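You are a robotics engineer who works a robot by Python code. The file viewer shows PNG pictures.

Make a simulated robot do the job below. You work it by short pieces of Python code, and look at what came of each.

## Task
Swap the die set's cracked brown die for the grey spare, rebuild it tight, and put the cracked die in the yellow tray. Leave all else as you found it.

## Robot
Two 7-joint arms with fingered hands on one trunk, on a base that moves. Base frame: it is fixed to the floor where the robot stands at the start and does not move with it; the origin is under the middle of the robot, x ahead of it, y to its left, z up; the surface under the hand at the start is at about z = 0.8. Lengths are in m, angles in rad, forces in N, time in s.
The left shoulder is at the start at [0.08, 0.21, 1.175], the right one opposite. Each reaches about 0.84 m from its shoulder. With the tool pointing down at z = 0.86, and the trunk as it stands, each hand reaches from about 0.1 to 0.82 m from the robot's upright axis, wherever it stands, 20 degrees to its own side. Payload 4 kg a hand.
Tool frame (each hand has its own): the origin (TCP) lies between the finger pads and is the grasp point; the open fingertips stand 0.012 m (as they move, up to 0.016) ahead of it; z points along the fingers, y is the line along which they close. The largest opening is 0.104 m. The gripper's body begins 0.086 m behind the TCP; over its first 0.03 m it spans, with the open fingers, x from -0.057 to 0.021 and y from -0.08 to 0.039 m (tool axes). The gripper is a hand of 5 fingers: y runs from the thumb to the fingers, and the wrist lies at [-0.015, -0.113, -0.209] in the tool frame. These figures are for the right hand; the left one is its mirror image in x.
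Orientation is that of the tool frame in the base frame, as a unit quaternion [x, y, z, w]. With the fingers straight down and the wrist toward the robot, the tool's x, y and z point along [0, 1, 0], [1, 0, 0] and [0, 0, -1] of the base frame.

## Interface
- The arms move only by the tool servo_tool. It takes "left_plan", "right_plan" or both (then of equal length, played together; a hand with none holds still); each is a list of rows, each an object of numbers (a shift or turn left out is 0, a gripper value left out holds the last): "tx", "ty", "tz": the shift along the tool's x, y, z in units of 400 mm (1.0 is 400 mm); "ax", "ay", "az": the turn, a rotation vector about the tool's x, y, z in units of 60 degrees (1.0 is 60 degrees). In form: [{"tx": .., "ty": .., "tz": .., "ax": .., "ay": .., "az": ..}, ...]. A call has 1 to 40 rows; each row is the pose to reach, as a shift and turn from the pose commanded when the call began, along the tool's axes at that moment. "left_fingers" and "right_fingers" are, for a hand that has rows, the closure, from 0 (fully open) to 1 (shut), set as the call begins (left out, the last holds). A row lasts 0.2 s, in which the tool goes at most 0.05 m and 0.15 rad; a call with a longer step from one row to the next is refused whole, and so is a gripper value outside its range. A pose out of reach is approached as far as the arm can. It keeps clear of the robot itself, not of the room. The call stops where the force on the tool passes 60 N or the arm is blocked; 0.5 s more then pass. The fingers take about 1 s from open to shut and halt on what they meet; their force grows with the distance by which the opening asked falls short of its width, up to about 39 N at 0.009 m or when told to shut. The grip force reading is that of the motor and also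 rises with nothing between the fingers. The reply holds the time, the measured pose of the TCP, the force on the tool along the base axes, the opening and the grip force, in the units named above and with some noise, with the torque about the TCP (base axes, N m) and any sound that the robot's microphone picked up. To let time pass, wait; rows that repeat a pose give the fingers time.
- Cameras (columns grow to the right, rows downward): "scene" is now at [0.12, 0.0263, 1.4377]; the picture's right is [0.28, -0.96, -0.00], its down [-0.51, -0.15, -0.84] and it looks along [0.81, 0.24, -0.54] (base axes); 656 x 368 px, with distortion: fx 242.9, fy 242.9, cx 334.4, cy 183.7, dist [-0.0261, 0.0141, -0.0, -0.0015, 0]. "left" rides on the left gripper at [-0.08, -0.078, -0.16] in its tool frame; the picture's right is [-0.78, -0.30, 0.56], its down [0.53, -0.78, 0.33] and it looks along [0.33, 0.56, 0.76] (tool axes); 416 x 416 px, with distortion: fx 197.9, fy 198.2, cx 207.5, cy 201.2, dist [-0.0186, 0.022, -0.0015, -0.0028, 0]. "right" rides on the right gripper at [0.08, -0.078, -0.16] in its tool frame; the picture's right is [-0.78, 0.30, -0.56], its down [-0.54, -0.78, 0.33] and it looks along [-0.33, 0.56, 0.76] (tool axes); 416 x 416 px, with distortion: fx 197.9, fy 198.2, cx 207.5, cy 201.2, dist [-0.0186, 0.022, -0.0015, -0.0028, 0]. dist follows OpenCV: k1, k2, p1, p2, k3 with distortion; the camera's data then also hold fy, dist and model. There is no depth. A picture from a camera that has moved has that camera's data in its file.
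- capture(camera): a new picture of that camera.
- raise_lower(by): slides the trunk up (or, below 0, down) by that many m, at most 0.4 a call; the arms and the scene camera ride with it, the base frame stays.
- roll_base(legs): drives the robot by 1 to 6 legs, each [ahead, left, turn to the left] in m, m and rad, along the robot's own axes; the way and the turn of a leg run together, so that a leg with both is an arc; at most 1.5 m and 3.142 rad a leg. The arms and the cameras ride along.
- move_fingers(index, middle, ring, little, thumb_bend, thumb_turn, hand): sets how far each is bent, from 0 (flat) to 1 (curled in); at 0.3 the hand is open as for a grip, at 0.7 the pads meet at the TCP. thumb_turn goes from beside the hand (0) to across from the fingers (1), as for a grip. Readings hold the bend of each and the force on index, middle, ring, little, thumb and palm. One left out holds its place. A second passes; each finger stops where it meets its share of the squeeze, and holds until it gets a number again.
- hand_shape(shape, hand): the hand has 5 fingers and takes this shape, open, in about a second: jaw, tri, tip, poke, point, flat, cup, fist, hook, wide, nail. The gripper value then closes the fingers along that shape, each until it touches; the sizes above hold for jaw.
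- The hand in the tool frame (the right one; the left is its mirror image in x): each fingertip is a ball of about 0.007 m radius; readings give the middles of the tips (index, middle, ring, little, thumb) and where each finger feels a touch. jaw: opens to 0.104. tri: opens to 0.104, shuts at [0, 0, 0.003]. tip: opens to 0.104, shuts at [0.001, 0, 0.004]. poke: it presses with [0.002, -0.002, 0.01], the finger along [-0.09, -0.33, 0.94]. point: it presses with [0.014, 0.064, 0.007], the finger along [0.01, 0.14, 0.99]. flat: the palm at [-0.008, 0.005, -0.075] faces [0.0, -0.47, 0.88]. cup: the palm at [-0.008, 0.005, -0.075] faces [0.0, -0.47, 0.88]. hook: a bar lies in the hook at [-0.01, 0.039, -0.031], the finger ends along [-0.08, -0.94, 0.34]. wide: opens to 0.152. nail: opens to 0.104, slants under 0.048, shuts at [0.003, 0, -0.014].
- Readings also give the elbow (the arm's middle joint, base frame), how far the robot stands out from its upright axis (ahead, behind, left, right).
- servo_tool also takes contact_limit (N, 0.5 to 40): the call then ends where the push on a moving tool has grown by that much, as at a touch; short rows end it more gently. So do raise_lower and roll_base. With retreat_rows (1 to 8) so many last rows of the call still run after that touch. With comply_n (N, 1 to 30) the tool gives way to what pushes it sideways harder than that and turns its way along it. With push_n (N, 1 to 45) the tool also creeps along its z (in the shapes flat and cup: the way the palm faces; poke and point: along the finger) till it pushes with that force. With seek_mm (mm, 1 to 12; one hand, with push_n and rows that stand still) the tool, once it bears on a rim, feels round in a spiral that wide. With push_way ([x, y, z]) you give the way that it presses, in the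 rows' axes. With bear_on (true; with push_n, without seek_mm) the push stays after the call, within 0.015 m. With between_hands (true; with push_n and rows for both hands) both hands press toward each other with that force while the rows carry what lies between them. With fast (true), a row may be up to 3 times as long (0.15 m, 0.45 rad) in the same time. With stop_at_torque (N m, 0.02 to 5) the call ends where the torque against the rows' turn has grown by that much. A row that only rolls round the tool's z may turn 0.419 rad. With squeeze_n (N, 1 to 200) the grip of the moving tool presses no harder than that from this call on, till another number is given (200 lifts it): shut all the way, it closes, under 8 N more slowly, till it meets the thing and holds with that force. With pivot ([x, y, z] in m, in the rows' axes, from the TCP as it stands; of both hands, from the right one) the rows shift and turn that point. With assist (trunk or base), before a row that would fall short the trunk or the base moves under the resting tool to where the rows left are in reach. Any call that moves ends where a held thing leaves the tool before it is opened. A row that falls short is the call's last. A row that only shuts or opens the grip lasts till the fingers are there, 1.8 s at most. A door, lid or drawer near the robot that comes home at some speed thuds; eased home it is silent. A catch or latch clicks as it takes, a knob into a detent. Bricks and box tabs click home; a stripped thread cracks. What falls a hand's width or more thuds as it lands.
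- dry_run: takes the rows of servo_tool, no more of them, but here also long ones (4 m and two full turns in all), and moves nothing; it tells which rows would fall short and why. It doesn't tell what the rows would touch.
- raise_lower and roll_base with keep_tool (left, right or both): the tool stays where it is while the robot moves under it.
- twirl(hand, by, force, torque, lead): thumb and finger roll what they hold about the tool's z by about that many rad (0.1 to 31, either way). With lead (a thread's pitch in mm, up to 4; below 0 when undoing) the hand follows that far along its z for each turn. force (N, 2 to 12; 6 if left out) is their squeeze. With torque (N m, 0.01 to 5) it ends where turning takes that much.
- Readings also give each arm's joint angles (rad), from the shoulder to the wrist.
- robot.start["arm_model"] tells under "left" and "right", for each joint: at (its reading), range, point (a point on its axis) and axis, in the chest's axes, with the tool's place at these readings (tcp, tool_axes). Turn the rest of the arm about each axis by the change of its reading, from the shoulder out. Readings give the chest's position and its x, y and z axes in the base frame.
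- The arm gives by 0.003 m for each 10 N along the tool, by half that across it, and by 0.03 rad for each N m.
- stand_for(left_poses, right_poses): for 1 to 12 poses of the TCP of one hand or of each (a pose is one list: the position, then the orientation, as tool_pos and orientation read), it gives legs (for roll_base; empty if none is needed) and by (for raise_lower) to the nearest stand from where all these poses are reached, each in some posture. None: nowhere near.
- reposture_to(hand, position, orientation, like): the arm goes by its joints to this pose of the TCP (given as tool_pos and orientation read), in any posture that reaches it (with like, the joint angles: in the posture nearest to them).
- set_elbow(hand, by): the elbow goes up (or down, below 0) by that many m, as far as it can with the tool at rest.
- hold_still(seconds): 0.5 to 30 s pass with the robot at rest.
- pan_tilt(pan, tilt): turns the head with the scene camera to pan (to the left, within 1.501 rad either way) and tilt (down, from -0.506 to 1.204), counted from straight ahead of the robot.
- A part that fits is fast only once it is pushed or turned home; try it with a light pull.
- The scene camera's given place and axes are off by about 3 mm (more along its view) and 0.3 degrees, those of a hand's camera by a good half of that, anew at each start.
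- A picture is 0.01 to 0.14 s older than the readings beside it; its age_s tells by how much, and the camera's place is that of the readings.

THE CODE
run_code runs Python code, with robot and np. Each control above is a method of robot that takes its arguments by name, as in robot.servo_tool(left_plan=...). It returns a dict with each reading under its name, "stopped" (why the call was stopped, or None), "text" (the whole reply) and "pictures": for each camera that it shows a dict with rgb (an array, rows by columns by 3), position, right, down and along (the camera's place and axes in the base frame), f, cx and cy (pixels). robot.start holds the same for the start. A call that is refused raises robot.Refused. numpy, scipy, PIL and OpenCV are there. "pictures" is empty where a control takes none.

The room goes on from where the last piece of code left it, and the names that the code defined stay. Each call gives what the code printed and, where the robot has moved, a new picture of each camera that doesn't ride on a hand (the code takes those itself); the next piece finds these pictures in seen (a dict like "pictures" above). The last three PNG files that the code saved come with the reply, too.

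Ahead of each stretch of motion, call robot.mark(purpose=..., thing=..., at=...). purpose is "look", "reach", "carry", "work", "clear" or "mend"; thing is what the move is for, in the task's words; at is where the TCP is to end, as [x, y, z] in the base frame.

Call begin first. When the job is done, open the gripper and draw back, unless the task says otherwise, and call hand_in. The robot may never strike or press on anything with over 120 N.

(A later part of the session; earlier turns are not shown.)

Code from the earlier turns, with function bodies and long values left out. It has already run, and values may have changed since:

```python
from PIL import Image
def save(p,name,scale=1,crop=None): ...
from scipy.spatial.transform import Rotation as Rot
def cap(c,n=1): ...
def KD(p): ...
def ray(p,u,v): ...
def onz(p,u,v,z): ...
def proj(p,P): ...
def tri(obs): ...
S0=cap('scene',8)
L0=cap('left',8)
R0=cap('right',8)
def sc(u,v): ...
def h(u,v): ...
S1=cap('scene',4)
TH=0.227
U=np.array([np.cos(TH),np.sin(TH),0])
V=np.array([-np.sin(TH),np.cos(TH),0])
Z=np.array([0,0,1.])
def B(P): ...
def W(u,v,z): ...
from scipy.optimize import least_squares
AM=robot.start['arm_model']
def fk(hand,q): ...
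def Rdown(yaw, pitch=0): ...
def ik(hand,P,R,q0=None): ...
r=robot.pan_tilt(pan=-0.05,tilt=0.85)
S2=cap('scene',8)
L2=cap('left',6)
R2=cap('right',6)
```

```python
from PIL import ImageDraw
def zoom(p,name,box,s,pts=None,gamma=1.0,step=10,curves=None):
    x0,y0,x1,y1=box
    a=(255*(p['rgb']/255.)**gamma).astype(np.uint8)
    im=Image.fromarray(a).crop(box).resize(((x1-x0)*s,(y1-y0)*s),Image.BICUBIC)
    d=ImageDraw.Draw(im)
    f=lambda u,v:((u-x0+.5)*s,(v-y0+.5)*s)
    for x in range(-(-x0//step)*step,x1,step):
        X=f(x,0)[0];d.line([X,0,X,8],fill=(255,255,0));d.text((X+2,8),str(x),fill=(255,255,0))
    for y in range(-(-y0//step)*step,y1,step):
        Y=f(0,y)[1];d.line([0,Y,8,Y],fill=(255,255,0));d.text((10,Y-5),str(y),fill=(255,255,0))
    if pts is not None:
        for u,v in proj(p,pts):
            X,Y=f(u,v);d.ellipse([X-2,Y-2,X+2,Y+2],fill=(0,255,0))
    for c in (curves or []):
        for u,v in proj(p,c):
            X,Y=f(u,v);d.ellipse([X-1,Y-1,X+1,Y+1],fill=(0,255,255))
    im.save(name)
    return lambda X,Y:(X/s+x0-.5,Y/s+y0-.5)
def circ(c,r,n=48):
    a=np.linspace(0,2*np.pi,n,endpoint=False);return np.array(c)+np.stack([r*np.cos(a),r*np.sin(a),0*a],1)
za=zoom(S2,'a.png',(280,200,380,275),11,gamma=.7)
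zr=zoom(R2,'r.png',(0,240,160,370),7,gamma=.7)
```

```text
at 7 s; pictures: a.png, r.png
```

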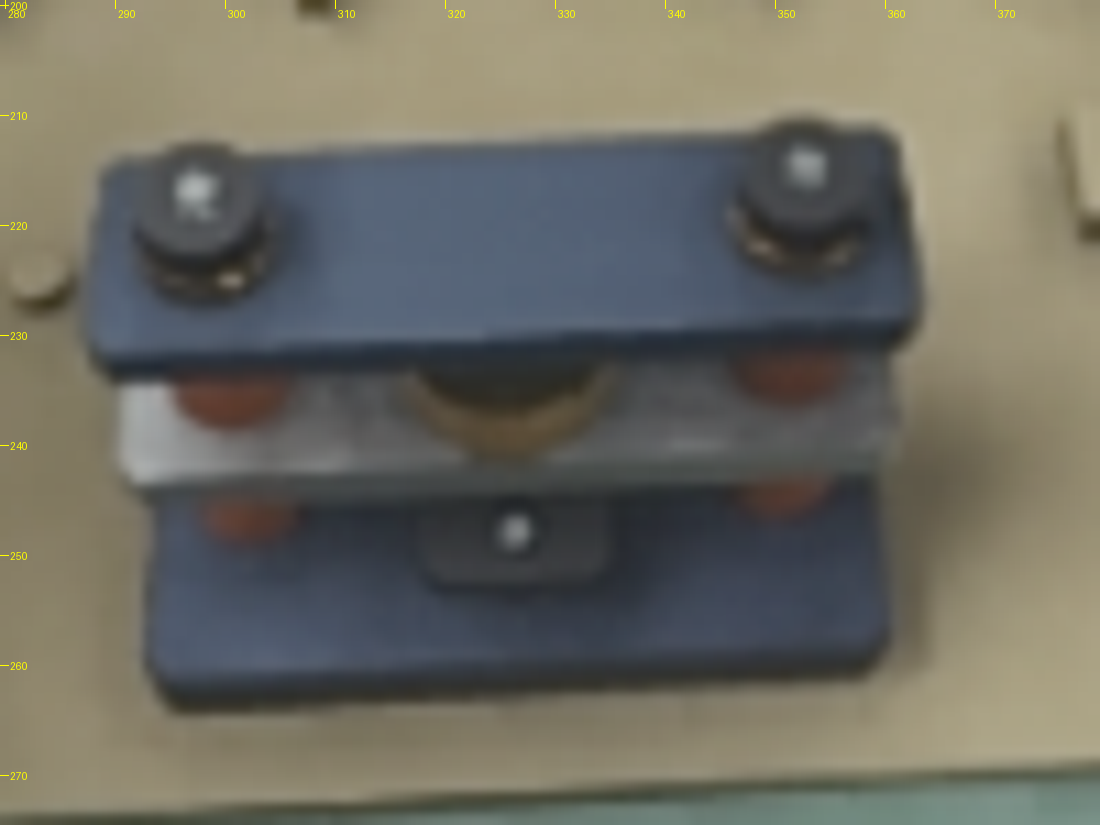

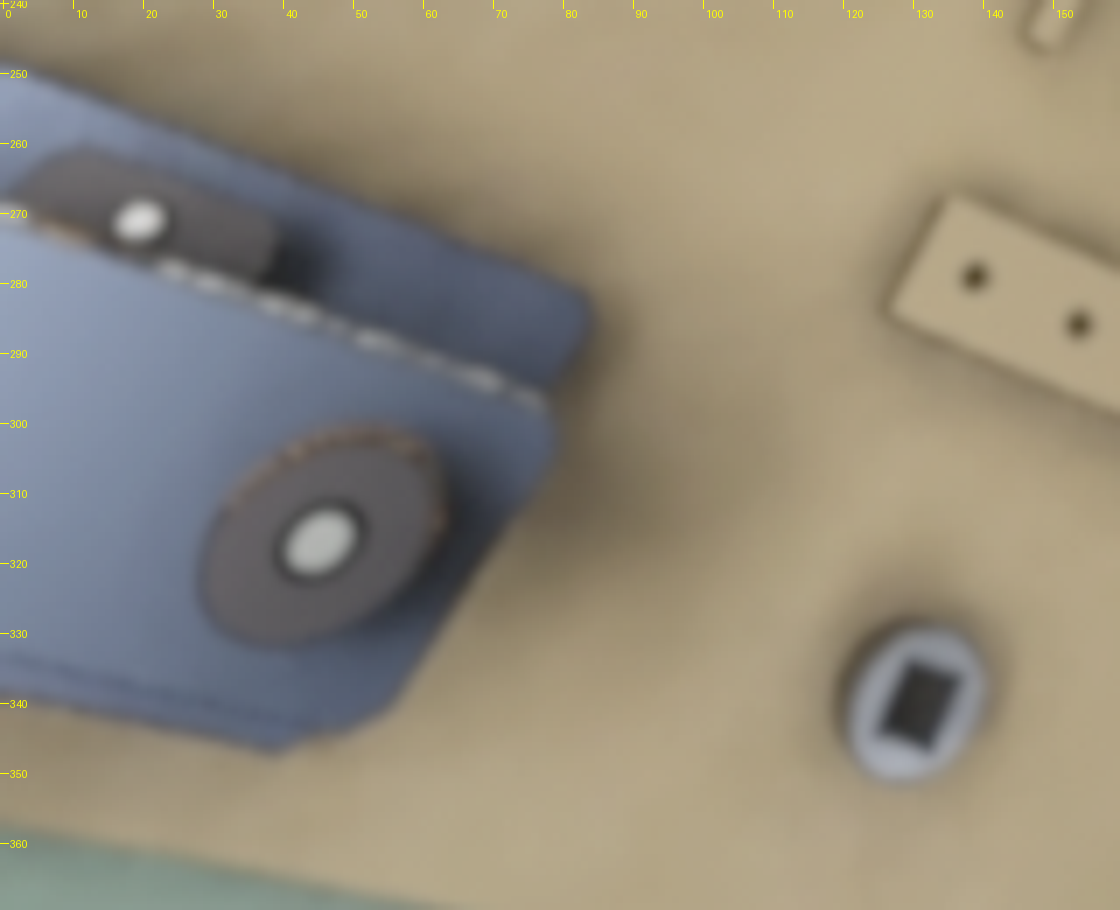

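```python
zl0=lambda X,Y:(X/6+220-.5,Y/6+20-.5)
za0=lambda X,Y:(X/10+300-.5,Y/10+195-.5)
def T(obs,n=''):
    X,res=tri(obs);print(n,B(X),res);return X
T([(S2,*za(805,163)),(R2,*zr(321,542))],'postR S2 R2')
T([(S0,*za0(692,170)),(L0,*zl0(608,175)),(R0,*h(84,156))],'postR 0')
T([(S2,*za(805,163)),(R2,*zr(321,542)),(S0,*za0(692,170)),(L0,*zl0(608,175)),(R0,*h(84,156))],'postR all')
T([(S2,*za(196,188)),(S0,*za0(207,148)),(L0,*zl0(158,648))],'postL')
T([(S0,*za0(207,148)),(L0,*zl0(158,648))],'postL0')
T([(S2,*h(807,484)),(R2,*zr(920,705))],'spare')
T([(S0,*sc(787,563)),(R0,*h(276,371))],'spare0')
T([(S2,*h(567,451)),(L2,*h(704,417))],'peg6')
T([(S2,*h(443,506)),(L2,*h(593,571))],'peg1')
T([(S2,*h(401,555)),(L2,*h(588,656))],'boardFL')
T([(S2,*h(767,427)),(R2,*zr(975,276))],'hole1')
T([(S2,*h(830,340)),(R2,*h(433,469))],'boardBR')
T([(S0,*za0(437,521)),(L0,*zl0(546,748))],'pin0')
T([(S2,*za(515,531)),(S0,*za0(437,521)),(L0,*zl0(546,748))],'pin')
```

```text
postR S2 R2 [ 0.6913 -0.072   0.9816] [array([1. , 0.1]), array([-2.1, -1.1])]
postR 0 [ 0.6904 -0.0723  0.9847] [array([ 1.4, -0.2]), array([-2.8,  0.5]), array([-3.1,  1.2])]
postR all [ 0.6909 -0.0722  0.984 ] [array([ 1.2, -0.3]), array([-2.4, -0.4]), array([ 1.4, -0.1]), array([-3.1,  1. ]), array([-3. ,  1.4])]
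postL [0.6832 0.0731 0.9921] [array([0.1, 0.9]), array([ 0.6, -0.3]), array([-1.5,  0.4])]
postL0 [0.6734 0.0735 0.9994] [array([ 0.1, -0.2]), array([0.1, 0.3])]
spare [ 0.6806 -0.2368  0.8342] [array([ 1.1, -0.2]), array([-1.5, -0.5])]
spare0 [ 0.689  -0.2379  0.8287] [array([0.7, 0.4]), array([-0.7, -0.9])]
peg6 [0.7647 0.1389 0.8312] [array([ 0.5, -0.6]), array([-0.2,  1.3])]
peg1 [0.6779 0.3166 0.831 ] [array([ 0.7, -0.4]), array([-0.5,  0.9])]
boardFL [0.611  0.3647 0.8186] [array([ 0.5, -0.2]), array([-0.4,  0.5])]
hole1 [ 0.7927 -0.1963  0.8276] [array([ 0.9, -0.1]), array([-1.2, -0.5])]
boardBR [ 1.0151 -0.3741  0.8033] [array([ 0.9, -0.5]), array([-1.1, -0.2])]
pin0 [0.6482 0.0031 0.8786] [array([ 0.3, -0.4]), array([0.1, 0.8])]
pin [0.651  0.0029 0.8765] [array([0.2, 0.7]), array([ 0.3, -0.6]), array([-0.9,  0.7])]
at 7 s; pictures: none, as the robot has not moved
```

```python
from scipy.spatial.transform import Slerp
from scipy.interpolate import CubicSpline, PchipInterpolator
ST={'r':r}
def upd(r): ST['r']=r; return r
def pose(hand,r=None):
    r=r or ST['r']; return np.array(r[hand+'_tool_pos'],float),Rot.from_quat(r[hand+'_orientation']).as_matrix()
def RD(yaw=0,pitch=0): return Rdown(TH+yaw,pitch)
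def yawof(R): return np.arctan2(R[1,1],R[0,1])-TH
def row(P0,R0_,P,R):
    t=R0_.T@(P-P0)/0.4;a=Rot.from_matrix(R0_.T@R).as_rotvec()/(np.pi/3)
    return dict(tx=float(t[0]),ty=float(t[1]),tz=float(t[2]),ax=float(a[0]),ay=float(a[1]),az=float(a[2]))
def path(hand,wps,step=0.04,astep=0.12,n=None,ease=True):
    P0,R0_=pose(hand)
    Ps=[P0]+[np.array(w[0],float) for w in wps];Rs=[R0_]
    for w in wps: Rs.append(Rs[-1] if w[1] is None else w[1])
    rv=[Rot.from_matrix(R0_.T@R).as_rotvec() for R in Rs]
    seg=[max(np.linalg.norm(Ps[i+1]-Ps[i])/step,Rot.from_matrix(Rs[i].T@Rs[i+1]).magnitude()/astep,1e-3) for i in range(len(wps))]
    s=np.r_[0,np.cumsum(seg)]
    f=PchipInterpolator(s,np.c_[np.array([B(p) for p in Ps]),np.array(rv)])
    N=n or max(1,int(np.ceil(s[-1]*(1.25 if ease and s[-1]>2 else 1))))
    while True:
        t=np.arange(1,N+1)/N
        if ease and N>2: t=0.5*t+0.5*(0.5-0.5*np.cos(np.pi*t))
        X=f(t*s[-1]);XX=np.vstack([f(0),X]);d=np.diff(XX,axis=0)
        if np.linalg.norm(d[:,:3],axis=1).max()<0.049 and np.linalg.norm(d[:,3:],axis=1).max()<0.147: break
        N+=1
    return [row(P0,R0_,W(*x[:3]),R0_@Rot.from_rotvec(x[3:]).as_matrix()) for x in X]
def rep(hand,r=None):
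    r=r or ST['r'];P,R=pose(hand,r)
    print(f"t={r['time_s']} {hand} B{B(P)} yaw {yawof(R):.3f} zax {B(R[:,2]).round(3)} F{B(r[hand+'_force']).round(1)} M{B(r[hand+'_moment']).round(2)} w {r[hand+'_gripper_width']} g {r[hand+'_grasp_force']} ff {r[hand+'_finger forces']} stop={r['stopped']}")
    for l in r['text'].split('\n'):
        k=l.split(':')[0]
        if not (k.startswith(('left_','right_','time_s','trunk travel','robot x','stands out','chest','head pan'))): print('   >',l)
def go(hand,wps,fingers=None,step=0.04,astep=0.12,n=None,ease=True,hold=0,**kw):
    rows=path(hand,wps,step,astep,n,ease);rows+= [rows[-1]]*hold
    a={hand+'_plan':rows}
    if fingers is not None: a[hand+'_fingers']=float(fingers)
    r=upd(robot.servo_tool(**a,**kw));rep(hand);return r
def go2(lw,rw,lf=None,rf=None,step=0.04,**kw):
    n=max(len(path('left',lw,step)),len(path('right',rw,step)))
    a=dict(left_plan=path('left',lw,step,n=n),right_plan=path('right',rw,step,n=n))
    if lf is not None:a['left_fingers']=float(lf)
    if rf is not None:a['right_fingers']=float(rf)
    r=upd(robot.servo_tool(**a,**kw));rep('left');rep('right');return r
def dry(hand,wps):
    print(robot.dry_run(**{hand+'_plan':path(hand,wps)})['text'])
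dry('left',[(W(.69,.073,1.05),RD(-0.3)),(W(.69,.073,.975),None),(W(.69,.073,1.02),None),(W(.68,.2,1.0),None),(W(.68,.2,.83),None)])
dry('right',[(W(.72,-.30,1.10),RD(0.0))])
```

```text
every row is in reach
left fingertips at the last pose, as now bent (base frame): [[0.675, 0.337, 0.827], [0.677, 0.354, 0.826], [0.679, 0.371, 0.83], [0.678, 0.386, 0.849], [0.559, 0.352, 0.828]]
every row is in reach
right fingertips at the last pose, as now bent (base frame): [[0.824, -0.112, 1.097], [0.829, -0.129, 1.096], [0.832, -0.145, 1.1], [0.834, -0.16, 1.119], [0.711, -0.144, 1.098]]
at 7 s; pictures: scene
```

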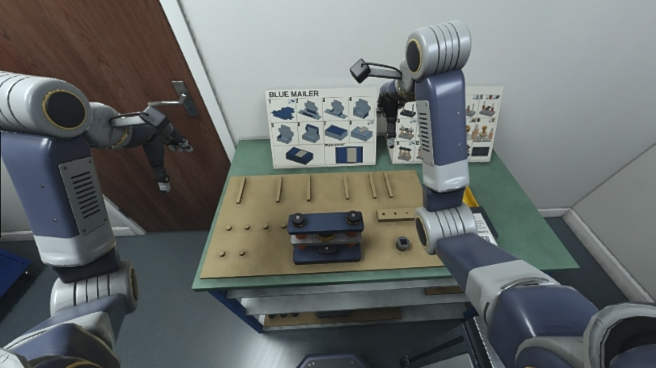

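```python
robot.mark(purpose='reach',thing='left nut of the die set',at=W(.688,.073,1.03).tolist())
upd(robot.hand_shape(shape='tip',hand='left'))
go2([(W(.688,.073,1.03),RD(-0.3))],[(W(.80,-.42,1.06),RD(0.0))],lf=0.45)
print(ST['r']['left_fingertips'],ST['r']['left_joint angles'],ST['r']['right_elbow'])
L3=cap('left',6);R3=cap('right',8);S3=cap('scene',6)
save(L3,'l.png',2);save(R3,'r.png',3)
```

```text
t=11.4 left B[0.6877 0.0695 1.0319] yaw -0.301 zax [ 0.002  0.001 -1.   ] F[-0.5  1.3  0.5] M[-0.01 -0.01 -0.05] w 0.0569 g 0.1 ff [0.0, 0.1, 0.1, 0.1, 0.1, 0.0] stop=None
   > left joints allow a turn about the tool's z of: [3.665, -0.524]
   > right joints allow a turn about the tool's z of: [2.443, -1.396]
t=11.4 right B[ 0.8012 -0.4203  1.0595] yaw 0.001 zax [-0.004  0.005 -1.   ] F[ 0.3  0.9 -0.2] M[-0.04 -0.01 -0.02] w 0.1037 g 0.1 ff [0.0, 0.0, 0.0, 0.1, 0.0, 0.1] stop=None
   > left joints allow a turn about the tool's z of: [3.665, -0.524]
   > right joints allow a turn about the tool's z of: [2.443, -1.396]
[[0.0002, 0.0358, 0.0037], [0.0083, -0.0043, -0.0461], [0.025, -0.0071, -0.0564], [0.037, -0.0073, -0.0613], [-0.0001, -0.0369, 0.0023]] [0.518, 0.757, -1.075, 2.004, 0.438, -1.689, 0.564] [0.549, -0.2073, 1.0714]
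at 11 s; pictures: scene, l.png, r.png
```

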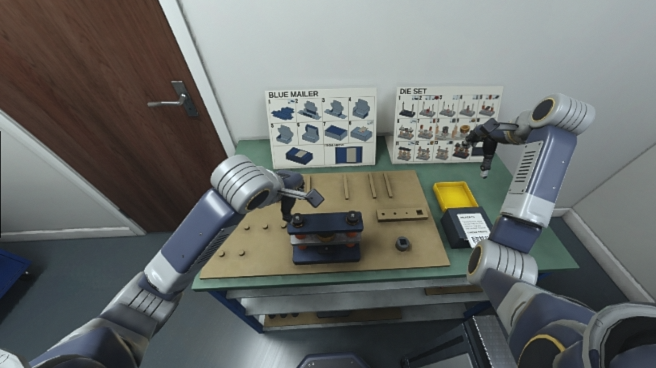

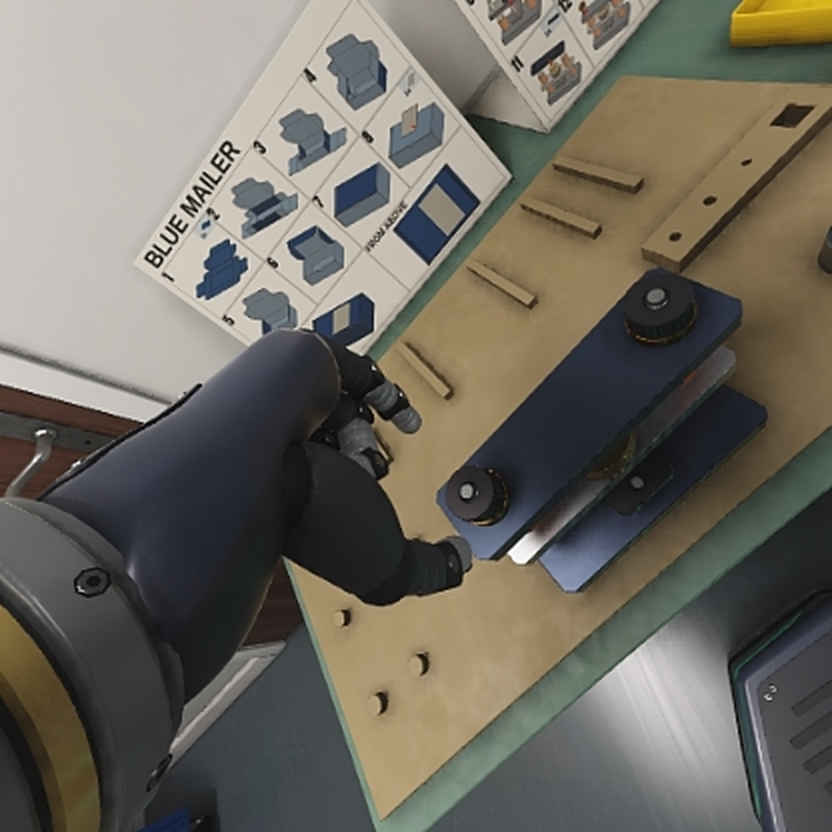

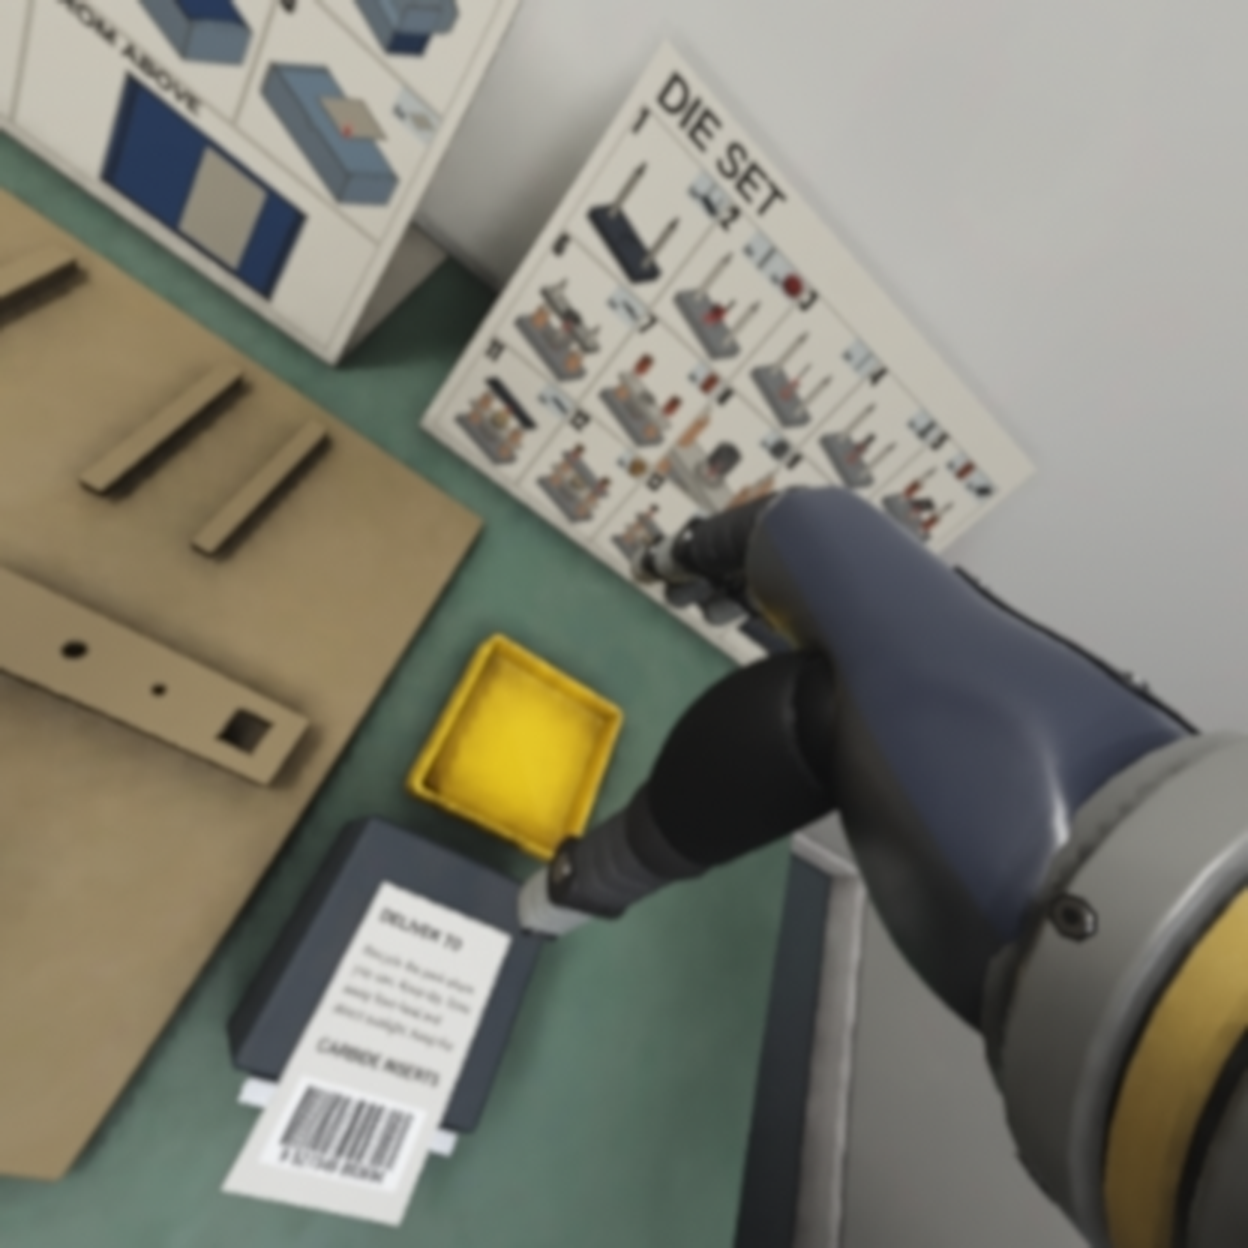

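```python
zl3=zoom(L3,'l.png',(180,190,290,300),10,gamma=.6)
zl3b=zoom(L3,'a.png',(290,20,416,190),7,gamma=.7)
zl2=zoom(L2,'b.png',(220,110,416,350),5,gamma=.8)
upd(robot.capture(camera='left')) if False else None
print(L3['position'],pose('left'))
```

```text
[0.5698 0.1486 1.1923] (array([0.6544, 0.2225, 1.0319]), array([[ 0.0734,  0.9973,  0.0015],
       [ 0.9973, -0.0735,  0.0014],
       [ 0.0015,  0.0014, -1.    ]]))
at 11 s; pictures: l.png, a.png, b.png
```

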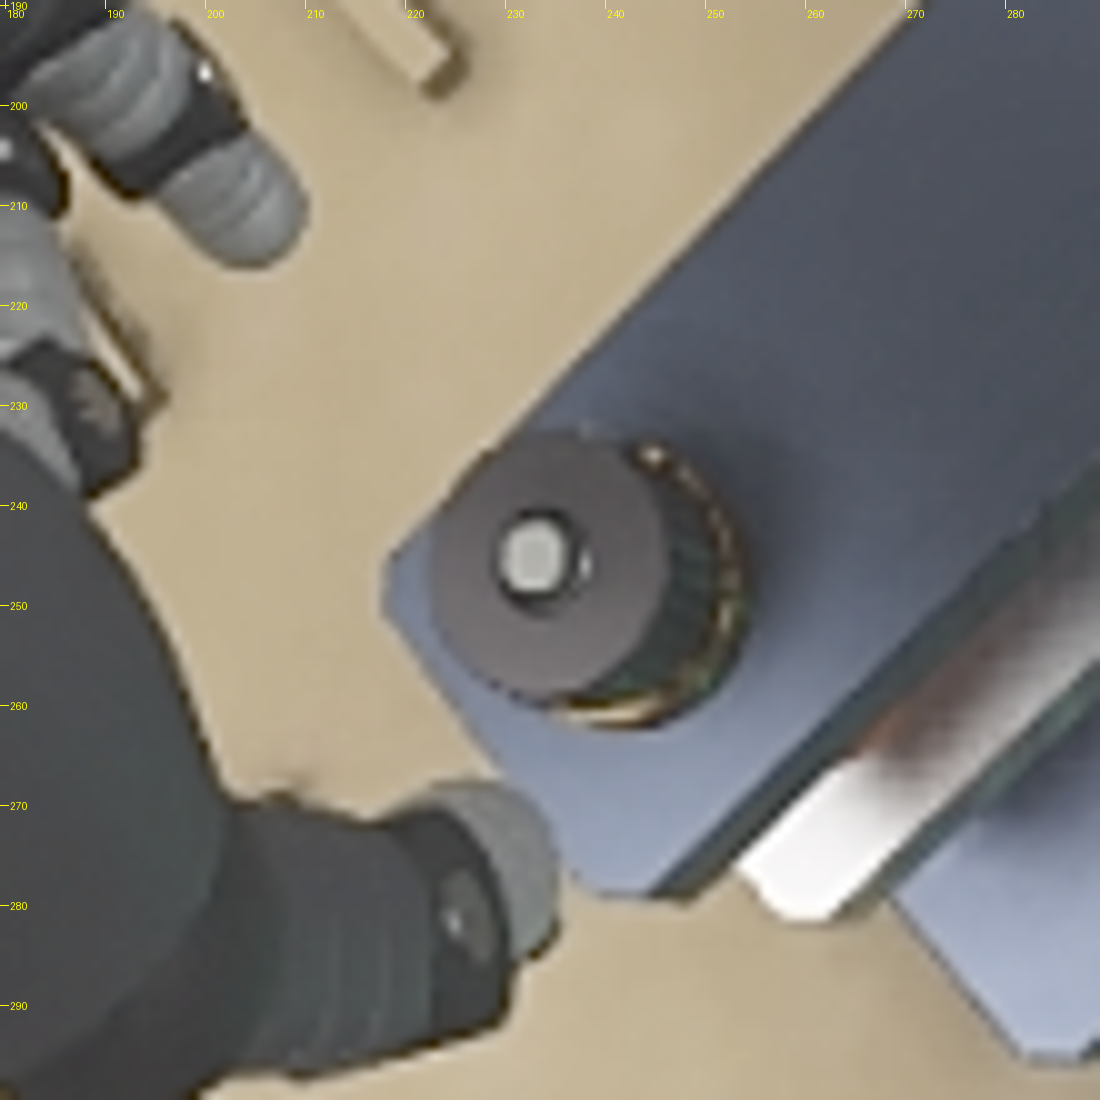

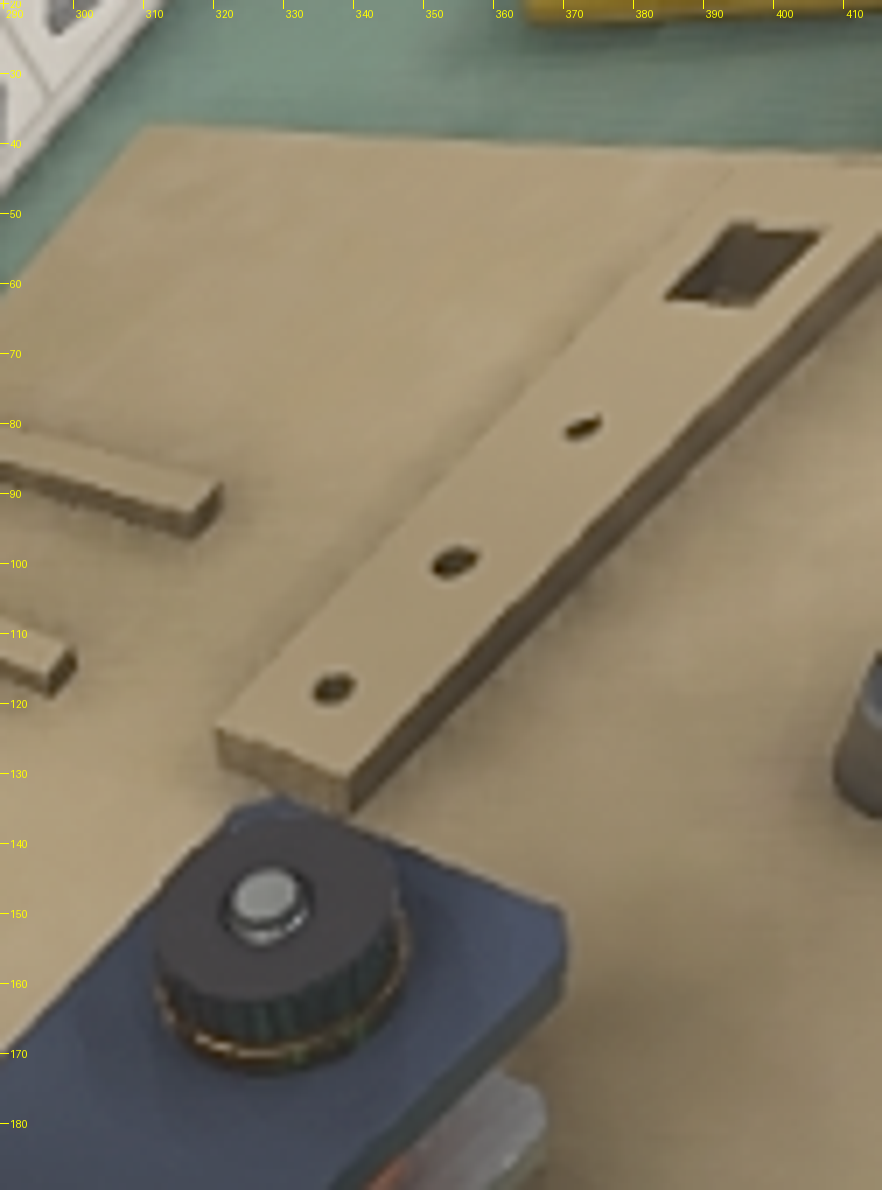

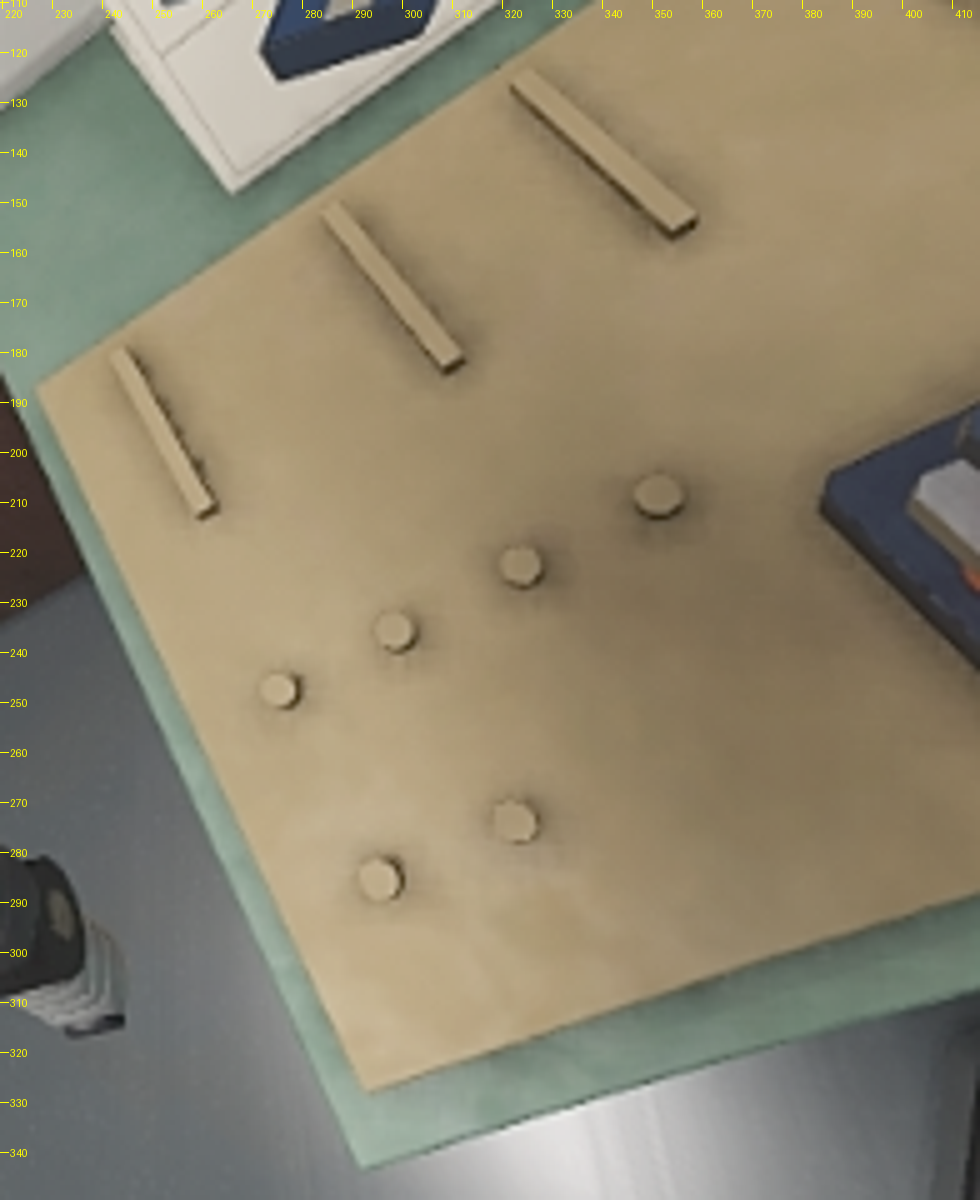

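```python
t3=lambda u,v:((u+.5)/3-.5,(v+.5)/3-.5)
VIEWS={'S0':(S0,'scene',0),'S1':(S1,'scene',0),'S2':(S2,'scene',1),'L0':(L0,'left',0),'L2':(L2,'left',1),'L3':(L3,'left',1),'R0':(R0,'right',0),'R2':(R2,'right',1),'R3':(R3,'right',1)}
OBS={
'postL':{'S0':za0(207,148),'S2':za(196,188),'L0':zl0(158,648),'L3':zl3(533,555)},
'postR':{'S0':za0(692,170),'S2':za(805,163),'L0':zl0(608,175),'L3':zl3b(265,897),'R0':h(84,156),'R2':zr(321,542)},
'pin':{'S0':za0(437,521),'S2':za(515,531),'L0':zl0(546,748),'L3':h(637,482)},
'h1':{'S2':h(767,427),'S1':h(631,207),'R2':zr(975,276),'L3':zl3b(333,689),'L0':zl0(806,126),'R0':h(269,281)},
'h2':{'S2':h(791,427),'S1':h(651,202),'R2':zr(1079,324),'L3':zl3b(454,562),'L0':zl0(913,14),'R0':h(302,296),'R3':t3(74,650)},
'h3':{'L3':zl3b(583,428),'R3':t3(159,689),'R2':h(336,586)},
'sq':{'L3':zl3b(742,265),'R3':t3(245,731),'R0':h(364,328),'S1':h(697,192)},
'BR':{'L3':zl3b(144,124),'R3':t3(485,522),'R2':h(433,469),'S2':h(830,340),'R0':h(408,240),'S0':sc(839,360)},
'FL':{'L2':zl2(368,1092),'L3':h(383,818),'S2':h(401,555),'S0':sc(28,622)},
'FR':{'R0':h(366,471),'R2':h(333,786),'R3':t3(62,1180),'S0':sc(977,668)},
'p1':{'L2':zl2(380,880),'L3':h(376,703),'S2':h(443,506)},
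'p2':{'L2':zl2(516,820),'L3':h(417,663),'S2':h(483,505),'L0':h(437,469)},
'p3':{'L2':zl2(278,691),'L3':h(341,618),'S2':h(457,455),'L0':h(372,448)},
'p4':{'L2':zl2(395,632),'S2':h(494,454),'L0':h(403,418)},
'p5':{'L2':zl2(521,565),'S2':h(531,452),'L0':h(434,386)},
'p6':{'L2':zl2(658,494),'S2':za(38,275),'L0':zl0(88,938)},
'sheetBR':{'L3':h(513,179),'R3':t3(336,365),'R2':h(366,400),'R0':h(327,170),'L0':h(540,89),'S2':h(752,329)},
'sheet2BL':{'L3':h(548,132),'R3':t3(420,424),'R2':h(402,422),'R0':h(368,197)},
'spare':{'S2':h(807,484),'R2':zr(920,705),'R0':h(276,371),'S0':sc(787,563)},
}
CAL={c:np.zeros(6) for c in ('scene','left','right')}
def corr(p,x):
    q=dict(p);M=np.stack([p['right'],p['down'],p['along']],1);M=Rot.from_matrix(M).as_matrix()
    q['position']=np.array(p['position'])+M@x[:3];M=M@Rot.from_rotvec(x[3:]).as_matrix()
    q['right'],q['down'],q['along']=M.T;return q
def bundle(verbose=True):
    global PT
    names=list(OBS);vs=list(VIEWS);cs=list(CAL)
    X0=np.array([tri([(VIEWS[v][0],*uv) for v,uv in OBS[n].items()])[0] for n in names])
    def unpack(x):
        cal={c:x[6*i:6*i+6] for i,c in enumerate(cs)};od=x[18:21];pv=x[21:21+6*len(vs)].reshape(-1,6);X=x[21+6*len(vs):].reshape(-1,3);return cal,od,pv,X
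    def f(x,show=False):
        cal,od,pv,X=unpack(x);res=[]
        for i,v in enumerate(vs):
            p,c,g=VIEWS[v];q=corr(p,cal[c]+pv[i])
            idx=[j for j,n in enumerate(names) if v in OBS[n]]
            if not idx: continue
            XX=X[idx]
            if g==0: XX=XX@Rot.from_rotvec([0,0,od[2]]).as_matrix().T+[od[0],od[1],0]
            e=proj(q,XX)-np.array([OBS[names[j]][v] for j in idx]);res.append(e.ravel()/0.4)
            if show: print(v,'rms',np.sqrt((e**2).mean()).round(2),[(names[j],ee.round(1)) for j,ee in zip(idx,e) if np.abs(ee).max()>0.9])
        for c in cs:
            k=1 if c=='scene' else .55
            res.append(cal[c]/(k*np.array([.003,.003,.005,.0052,.0052,.0052])))
        res.append(od/[.002,.002,.002]);res.append((pv/np.array([.0004]*3+[.001]*3)).ravel())
        return np.concatenate(res)
    s=least_squares(f,np.r_[np.zeros(21+6*len(vs)),X0.ravel()],loss='soft_l1',f_scale=2,x_scale=1e-3)
    cal,od,pv,X=unpack(s.x);CAL.update(cal);PT=dict(zip(names,X))
    if verbose:
        f(s.x,True);print(cal,od)
        for n in names: print(n,B(PT[n]))
bundle()
```

```text
S0 rms 0.28 []
S1 rms 0.35 []
S2 rms 0.27 []
L0 rms 6.38 [('postR', array([ 0.9, -1.2])), ('pin', array([ 1.1, -0.1])), ('h1', array([-14.2,  14.5])), ('h2', array([-15.4,  15.6])), ('sheetBR', array([ 0.1, -1. ]))]
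L2 rms 0.15 []
L3 rms 0.38 []
R0 rms 0.36 []
R2 rms 0.32 []
R3 rms 0.3 [('BR', array([-0.1, -1. ]))]
{'scene': array([ 0.0041,  0.0001, -0.0051,  0.0025,  0.0034,  0.0027]), 'left': array([-0.0002, -0.0014,  0.0012,  0.0012, -0.0023,  0.    ]), 'right': array([-0.001 ,  0.    ,  0.0002, -0.0067, -0.0009, -0.0027])} [-0.      0.0011 -0.0009]
postL [0.6906 0.0691 0.9858]
postR [ 0.6889 -0.0752  0.9854]
pin [ 0.6554 -0.0024  0.8707]
h1 [ 0.7867 -0.2     0.835 ]
h2 [ 0.7865 -0.2398  0.8356]
h3 [ 0.7865 -0.2792  0.8344]
sq [ 0.7859 -0.3245  0.8341]
BR [ 1.0058 -0.375   0.8135]
FL [0.6143 0.3682 0.8084]
FR [ 0.6078 -0.3724  0.8145]
p1 [0.6835 0.3192 0.8202]
p2 [0.6834 0.2584 0.8191]
p3 [0.7744 0.319  0.8197]
p4 [0.7734 0.2583 0.8194]
p5 [0.7729 0.1977 0.8211]
p6 [0.7725 0.1375 0.8212]
sheetBR [ 1.0547 -0.2213  0.8021]
sheet2BL [ 1.0531 -0.2936  0.8065]
spare [ 0.6769 -0.2387  0.8411]
at 11 s; pictures: none, as the robot has not moved
```

```python
OBS['h3']['L0']=OBS['h2'].pop('L0');OBS['h2']['L0']=OBS['h1'].pop('L0')
bundle()
def C(p,c): return corr(p,CAL[c])
def tipsW(hand,r=None):
    r=r or ST['r'];P,R=pose(hand,r);return P+np.array(r[hand+'_fingertips'])@R.T
def ball(p,c,r):
    d=c-p['position'];d/=np.linalg.norm(d);a=np.cross(d,Z);a/=np.linalg.norm(a);b=np.cross(d,a)
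    t=np.linspace(0,6.28,30);return c+r*(np.outer(np.cos(t),a)+np.outer(np.sin(t),b))
q=C(L3,'left');tp=tipsW('left');pl=PT['postL']
zoom(q,'l.png',(180,190,290,300),10,gamma=.6,curves=[ball(q,tp[0],.007),ball(q,tp[4],.007),circ(pl-[0,0,.003],.016),circ(pl-[0,0,.017],.016),circ(pl-[0,0,.022],.017)])
pr=PT['postR']
zoom(q,'a.png',(290,110,390,200),10,gamma=.6,curves=[circ(pr-[0,0,.003],.016),circ(pr-[0,0,.017],.016),circ(pr-[0,0,.022],.017)])
```

```text
S0 rms 0.26 []
S1 rms 0.23 []
S2 rms 0.24 []
L0 rms 0.24 []
L2 rms 0.15 []
L3 rms 0.23 []
R0 rms 0.31 []
R2 rms 0.21 []
R3 rms 0.28 [('BR', array([-0.1, -0.9]))]
{'scene': array([ 0.0033,  0.0005, -0.0035,  0.0028,  0.0044,  0.0022]), 'left': array([-0.0007, -0.0006,  0.001 ,  0.0035,  0.0003, -0.001 ]), 'right': array([-0.001 ,  0.0003,  0.0002, -0.0059, -0.0009, -0.0021])} [ 0.0006 -0.0003  0.0009]
postL [0.6894 0.0691 0.9874]
postR [ 0.6887 -0.0751  0.9857]
pin [ 0.6545 -0.0023  0.8727]
h1 [ 0.7886 -0.2001  0.8313]
h2 [ 0.7873 -0.2394  0.8334]
h3 [ 0.7867 -0.2792  0.8341]
sq [ 0.786  -0.3247  0.8337]
BR [ 1.0061 -0.3753  0.8132]
FL [0.614  0.3666 0.8098]
FR [ 0.6078 -0.3725  0.8136]
p1 [0.6829 0.3178 0.8216]
p2 [0.6827 0.2571 0.8206]
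p3 [0.7734 0.3173 0.8212]
p4 [0.7728 0.2568 0.82  ]
p5 [0.7722 0.1964 0.822 ]
p6 [0.7717 0.1363 0.8222]
sheetBR [ 1.0531 -0.2217  0.8041]
sheet2BL [ 1.0535 -0.2937  0.8063]
spare [ 0.677  -0.2385  0.8406]
at 11 s; pictures: l.png, a.png
```

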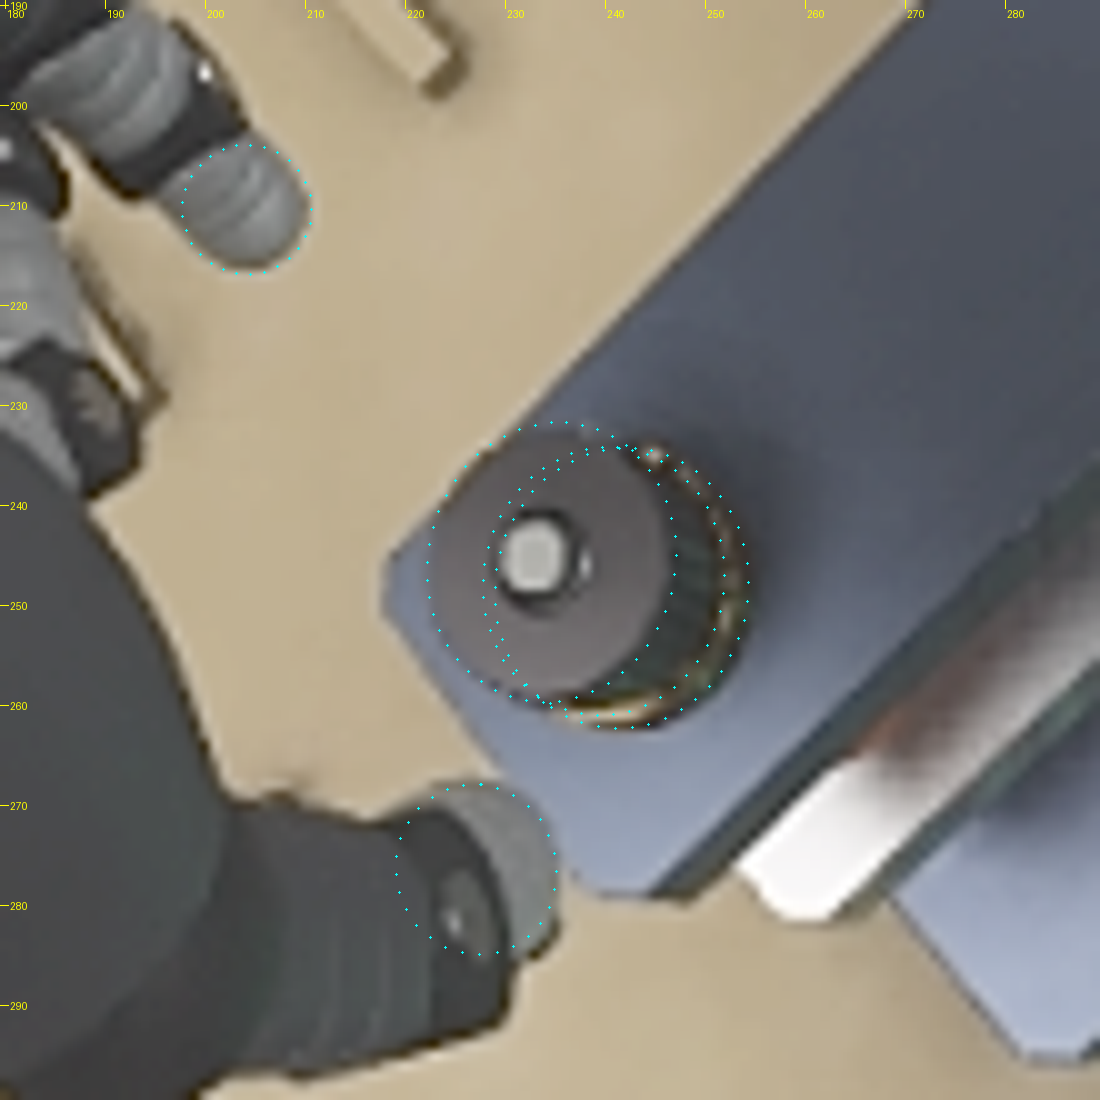

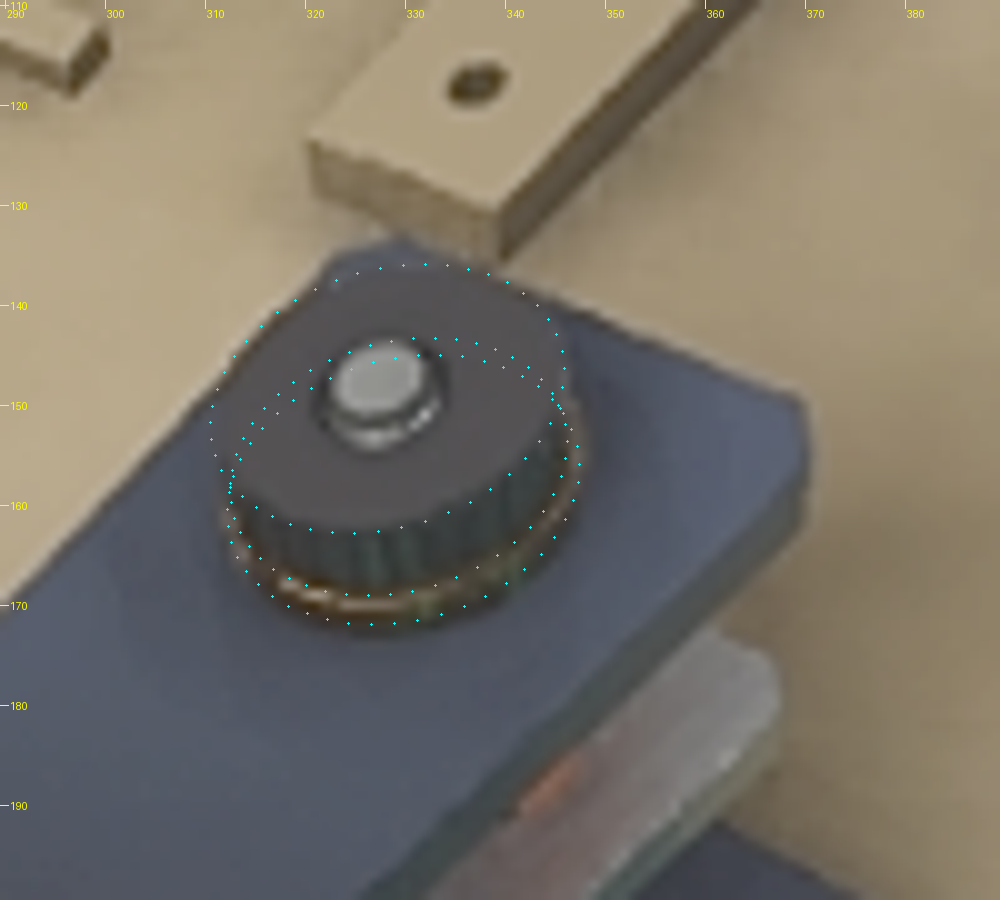

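```python
PL=np.array([0.6892,0.0691]);PR=np.array([0.6888,-0.0751])
robot.mark(purpose='reach',thing='left nut',at=W(*PL,.9805).tolist())
go('left',[(W(*PL,.9805),RD(-0.3))],fingers=0.55,step=0.02,hold=1)
L4=cap('left',4);q=C(L4,'left');tp=tipsW('left')
zoom(q,'l.png',(170,190,280,300),8,gamma=.6,curves=[circ(W(*PL,.9835),.015),circ(W(*PL,.970),.015),circ(W(*PL,.964),.017)])
print(ST['r']['left_fingertips'])
```

```text
t=12.5 left B[0.6901 0.0715 0.9781] yaw -0.299 zax [-0.001  0.002 -1.   ] F[-0.2  0.4 -0.6] M[-0.   -0.01 -0.02] w 0.0432 g 0.0 ff [0.1, 0.0, 0.0, 0.0, 0.1, 0.0] stop=None
   > left joints allow a turn about the tool's z of: [3.665, -0.873]
[[-0.0004, 0.0298, 0.0038], [0.0083, -0.0043, -0.0461], [0.0247, -0.007, -0.0551], [0.0359, -0.0079, -0.0622], [0.0003, -0.0309, 0.0033]]
at 13 s; pictures: scene, l.png
```

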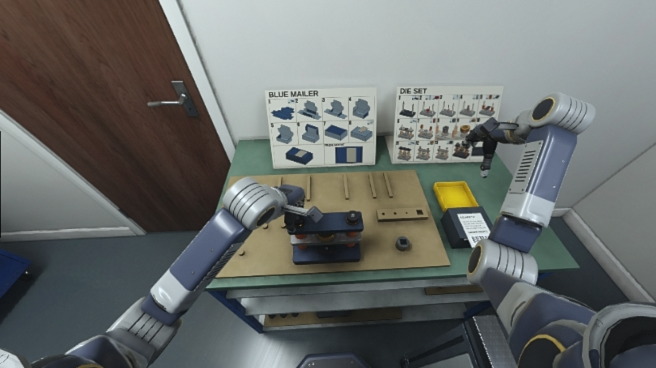

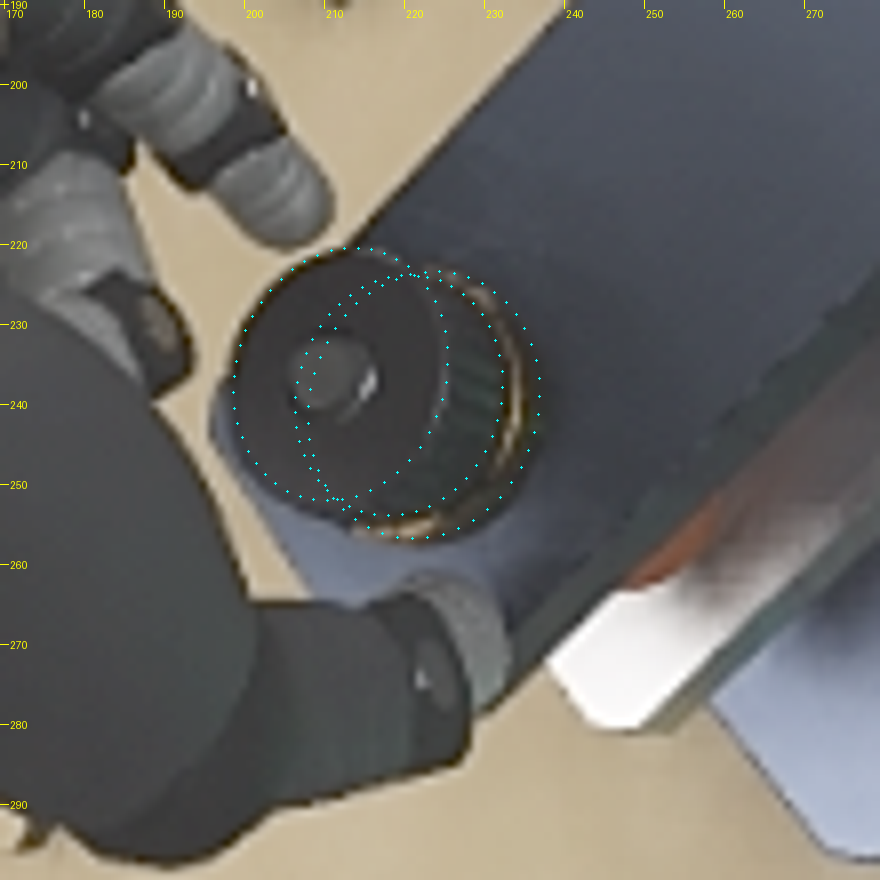

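```python
PL=np.array([0.6888,0.0694])
go('left',[(W(*PL,.9805),RD(-0.3))],n=1,hold=1)
robot.mark(purpose='work',thing='left nut: undo',at=W(*PL,.9825).tolist())
r=upd(robot.twirl(hand='left',by=-6.28,force=8,lead=-2.0));rep('left')
L5=cap('left',4);q=C(L5,'left')
zoom(q,'l.png',(170,190,280,300),8,gamma=.6,curves=[circ(W(*PL,.9835),.015),circ(W(*PL,.964),.017)])
print(ST['r']['left_fingertips'])
```

```text
t=13.0 left B[0.6892 0.0702 0.9795] yaw -0.299 zax [ 0.002  0.001 -1.   ] F[ 0.5 -0.   0.6] M[-0.05  0.    0.  ] w 0.0434 g 0.1 ff [0.1, 0.0, 0.0, 0.0, 0.0, 0.0] stop=None
   > left joints allow a turn about the tool's z of: [3.665, -0.873]
t=46.0 left B[0.691  0.0702 0.985 ] yaw -0.299 zax [-0.001 -0.01  -1.   ] F[0.3 0.2 0.3] M[ 0.01  0.01 -0.03] w 0.0323 g 0.0 ff [0.0, 0.0, 0.1, 0.0, 0.1, 0.1] stop=None
   > fingers rolled: -6.283
   > strokes: 3
[[-0.0002, 0.0241, 0.0037], [0.009, -0.0043, -0.0486], [0.0247, -0.007, -0.0551], [0.0359, -0.0079, -0.0622], [0.0007, -0.0247, 0.0026]]
at 46 s; pictures: scene, l.png
```

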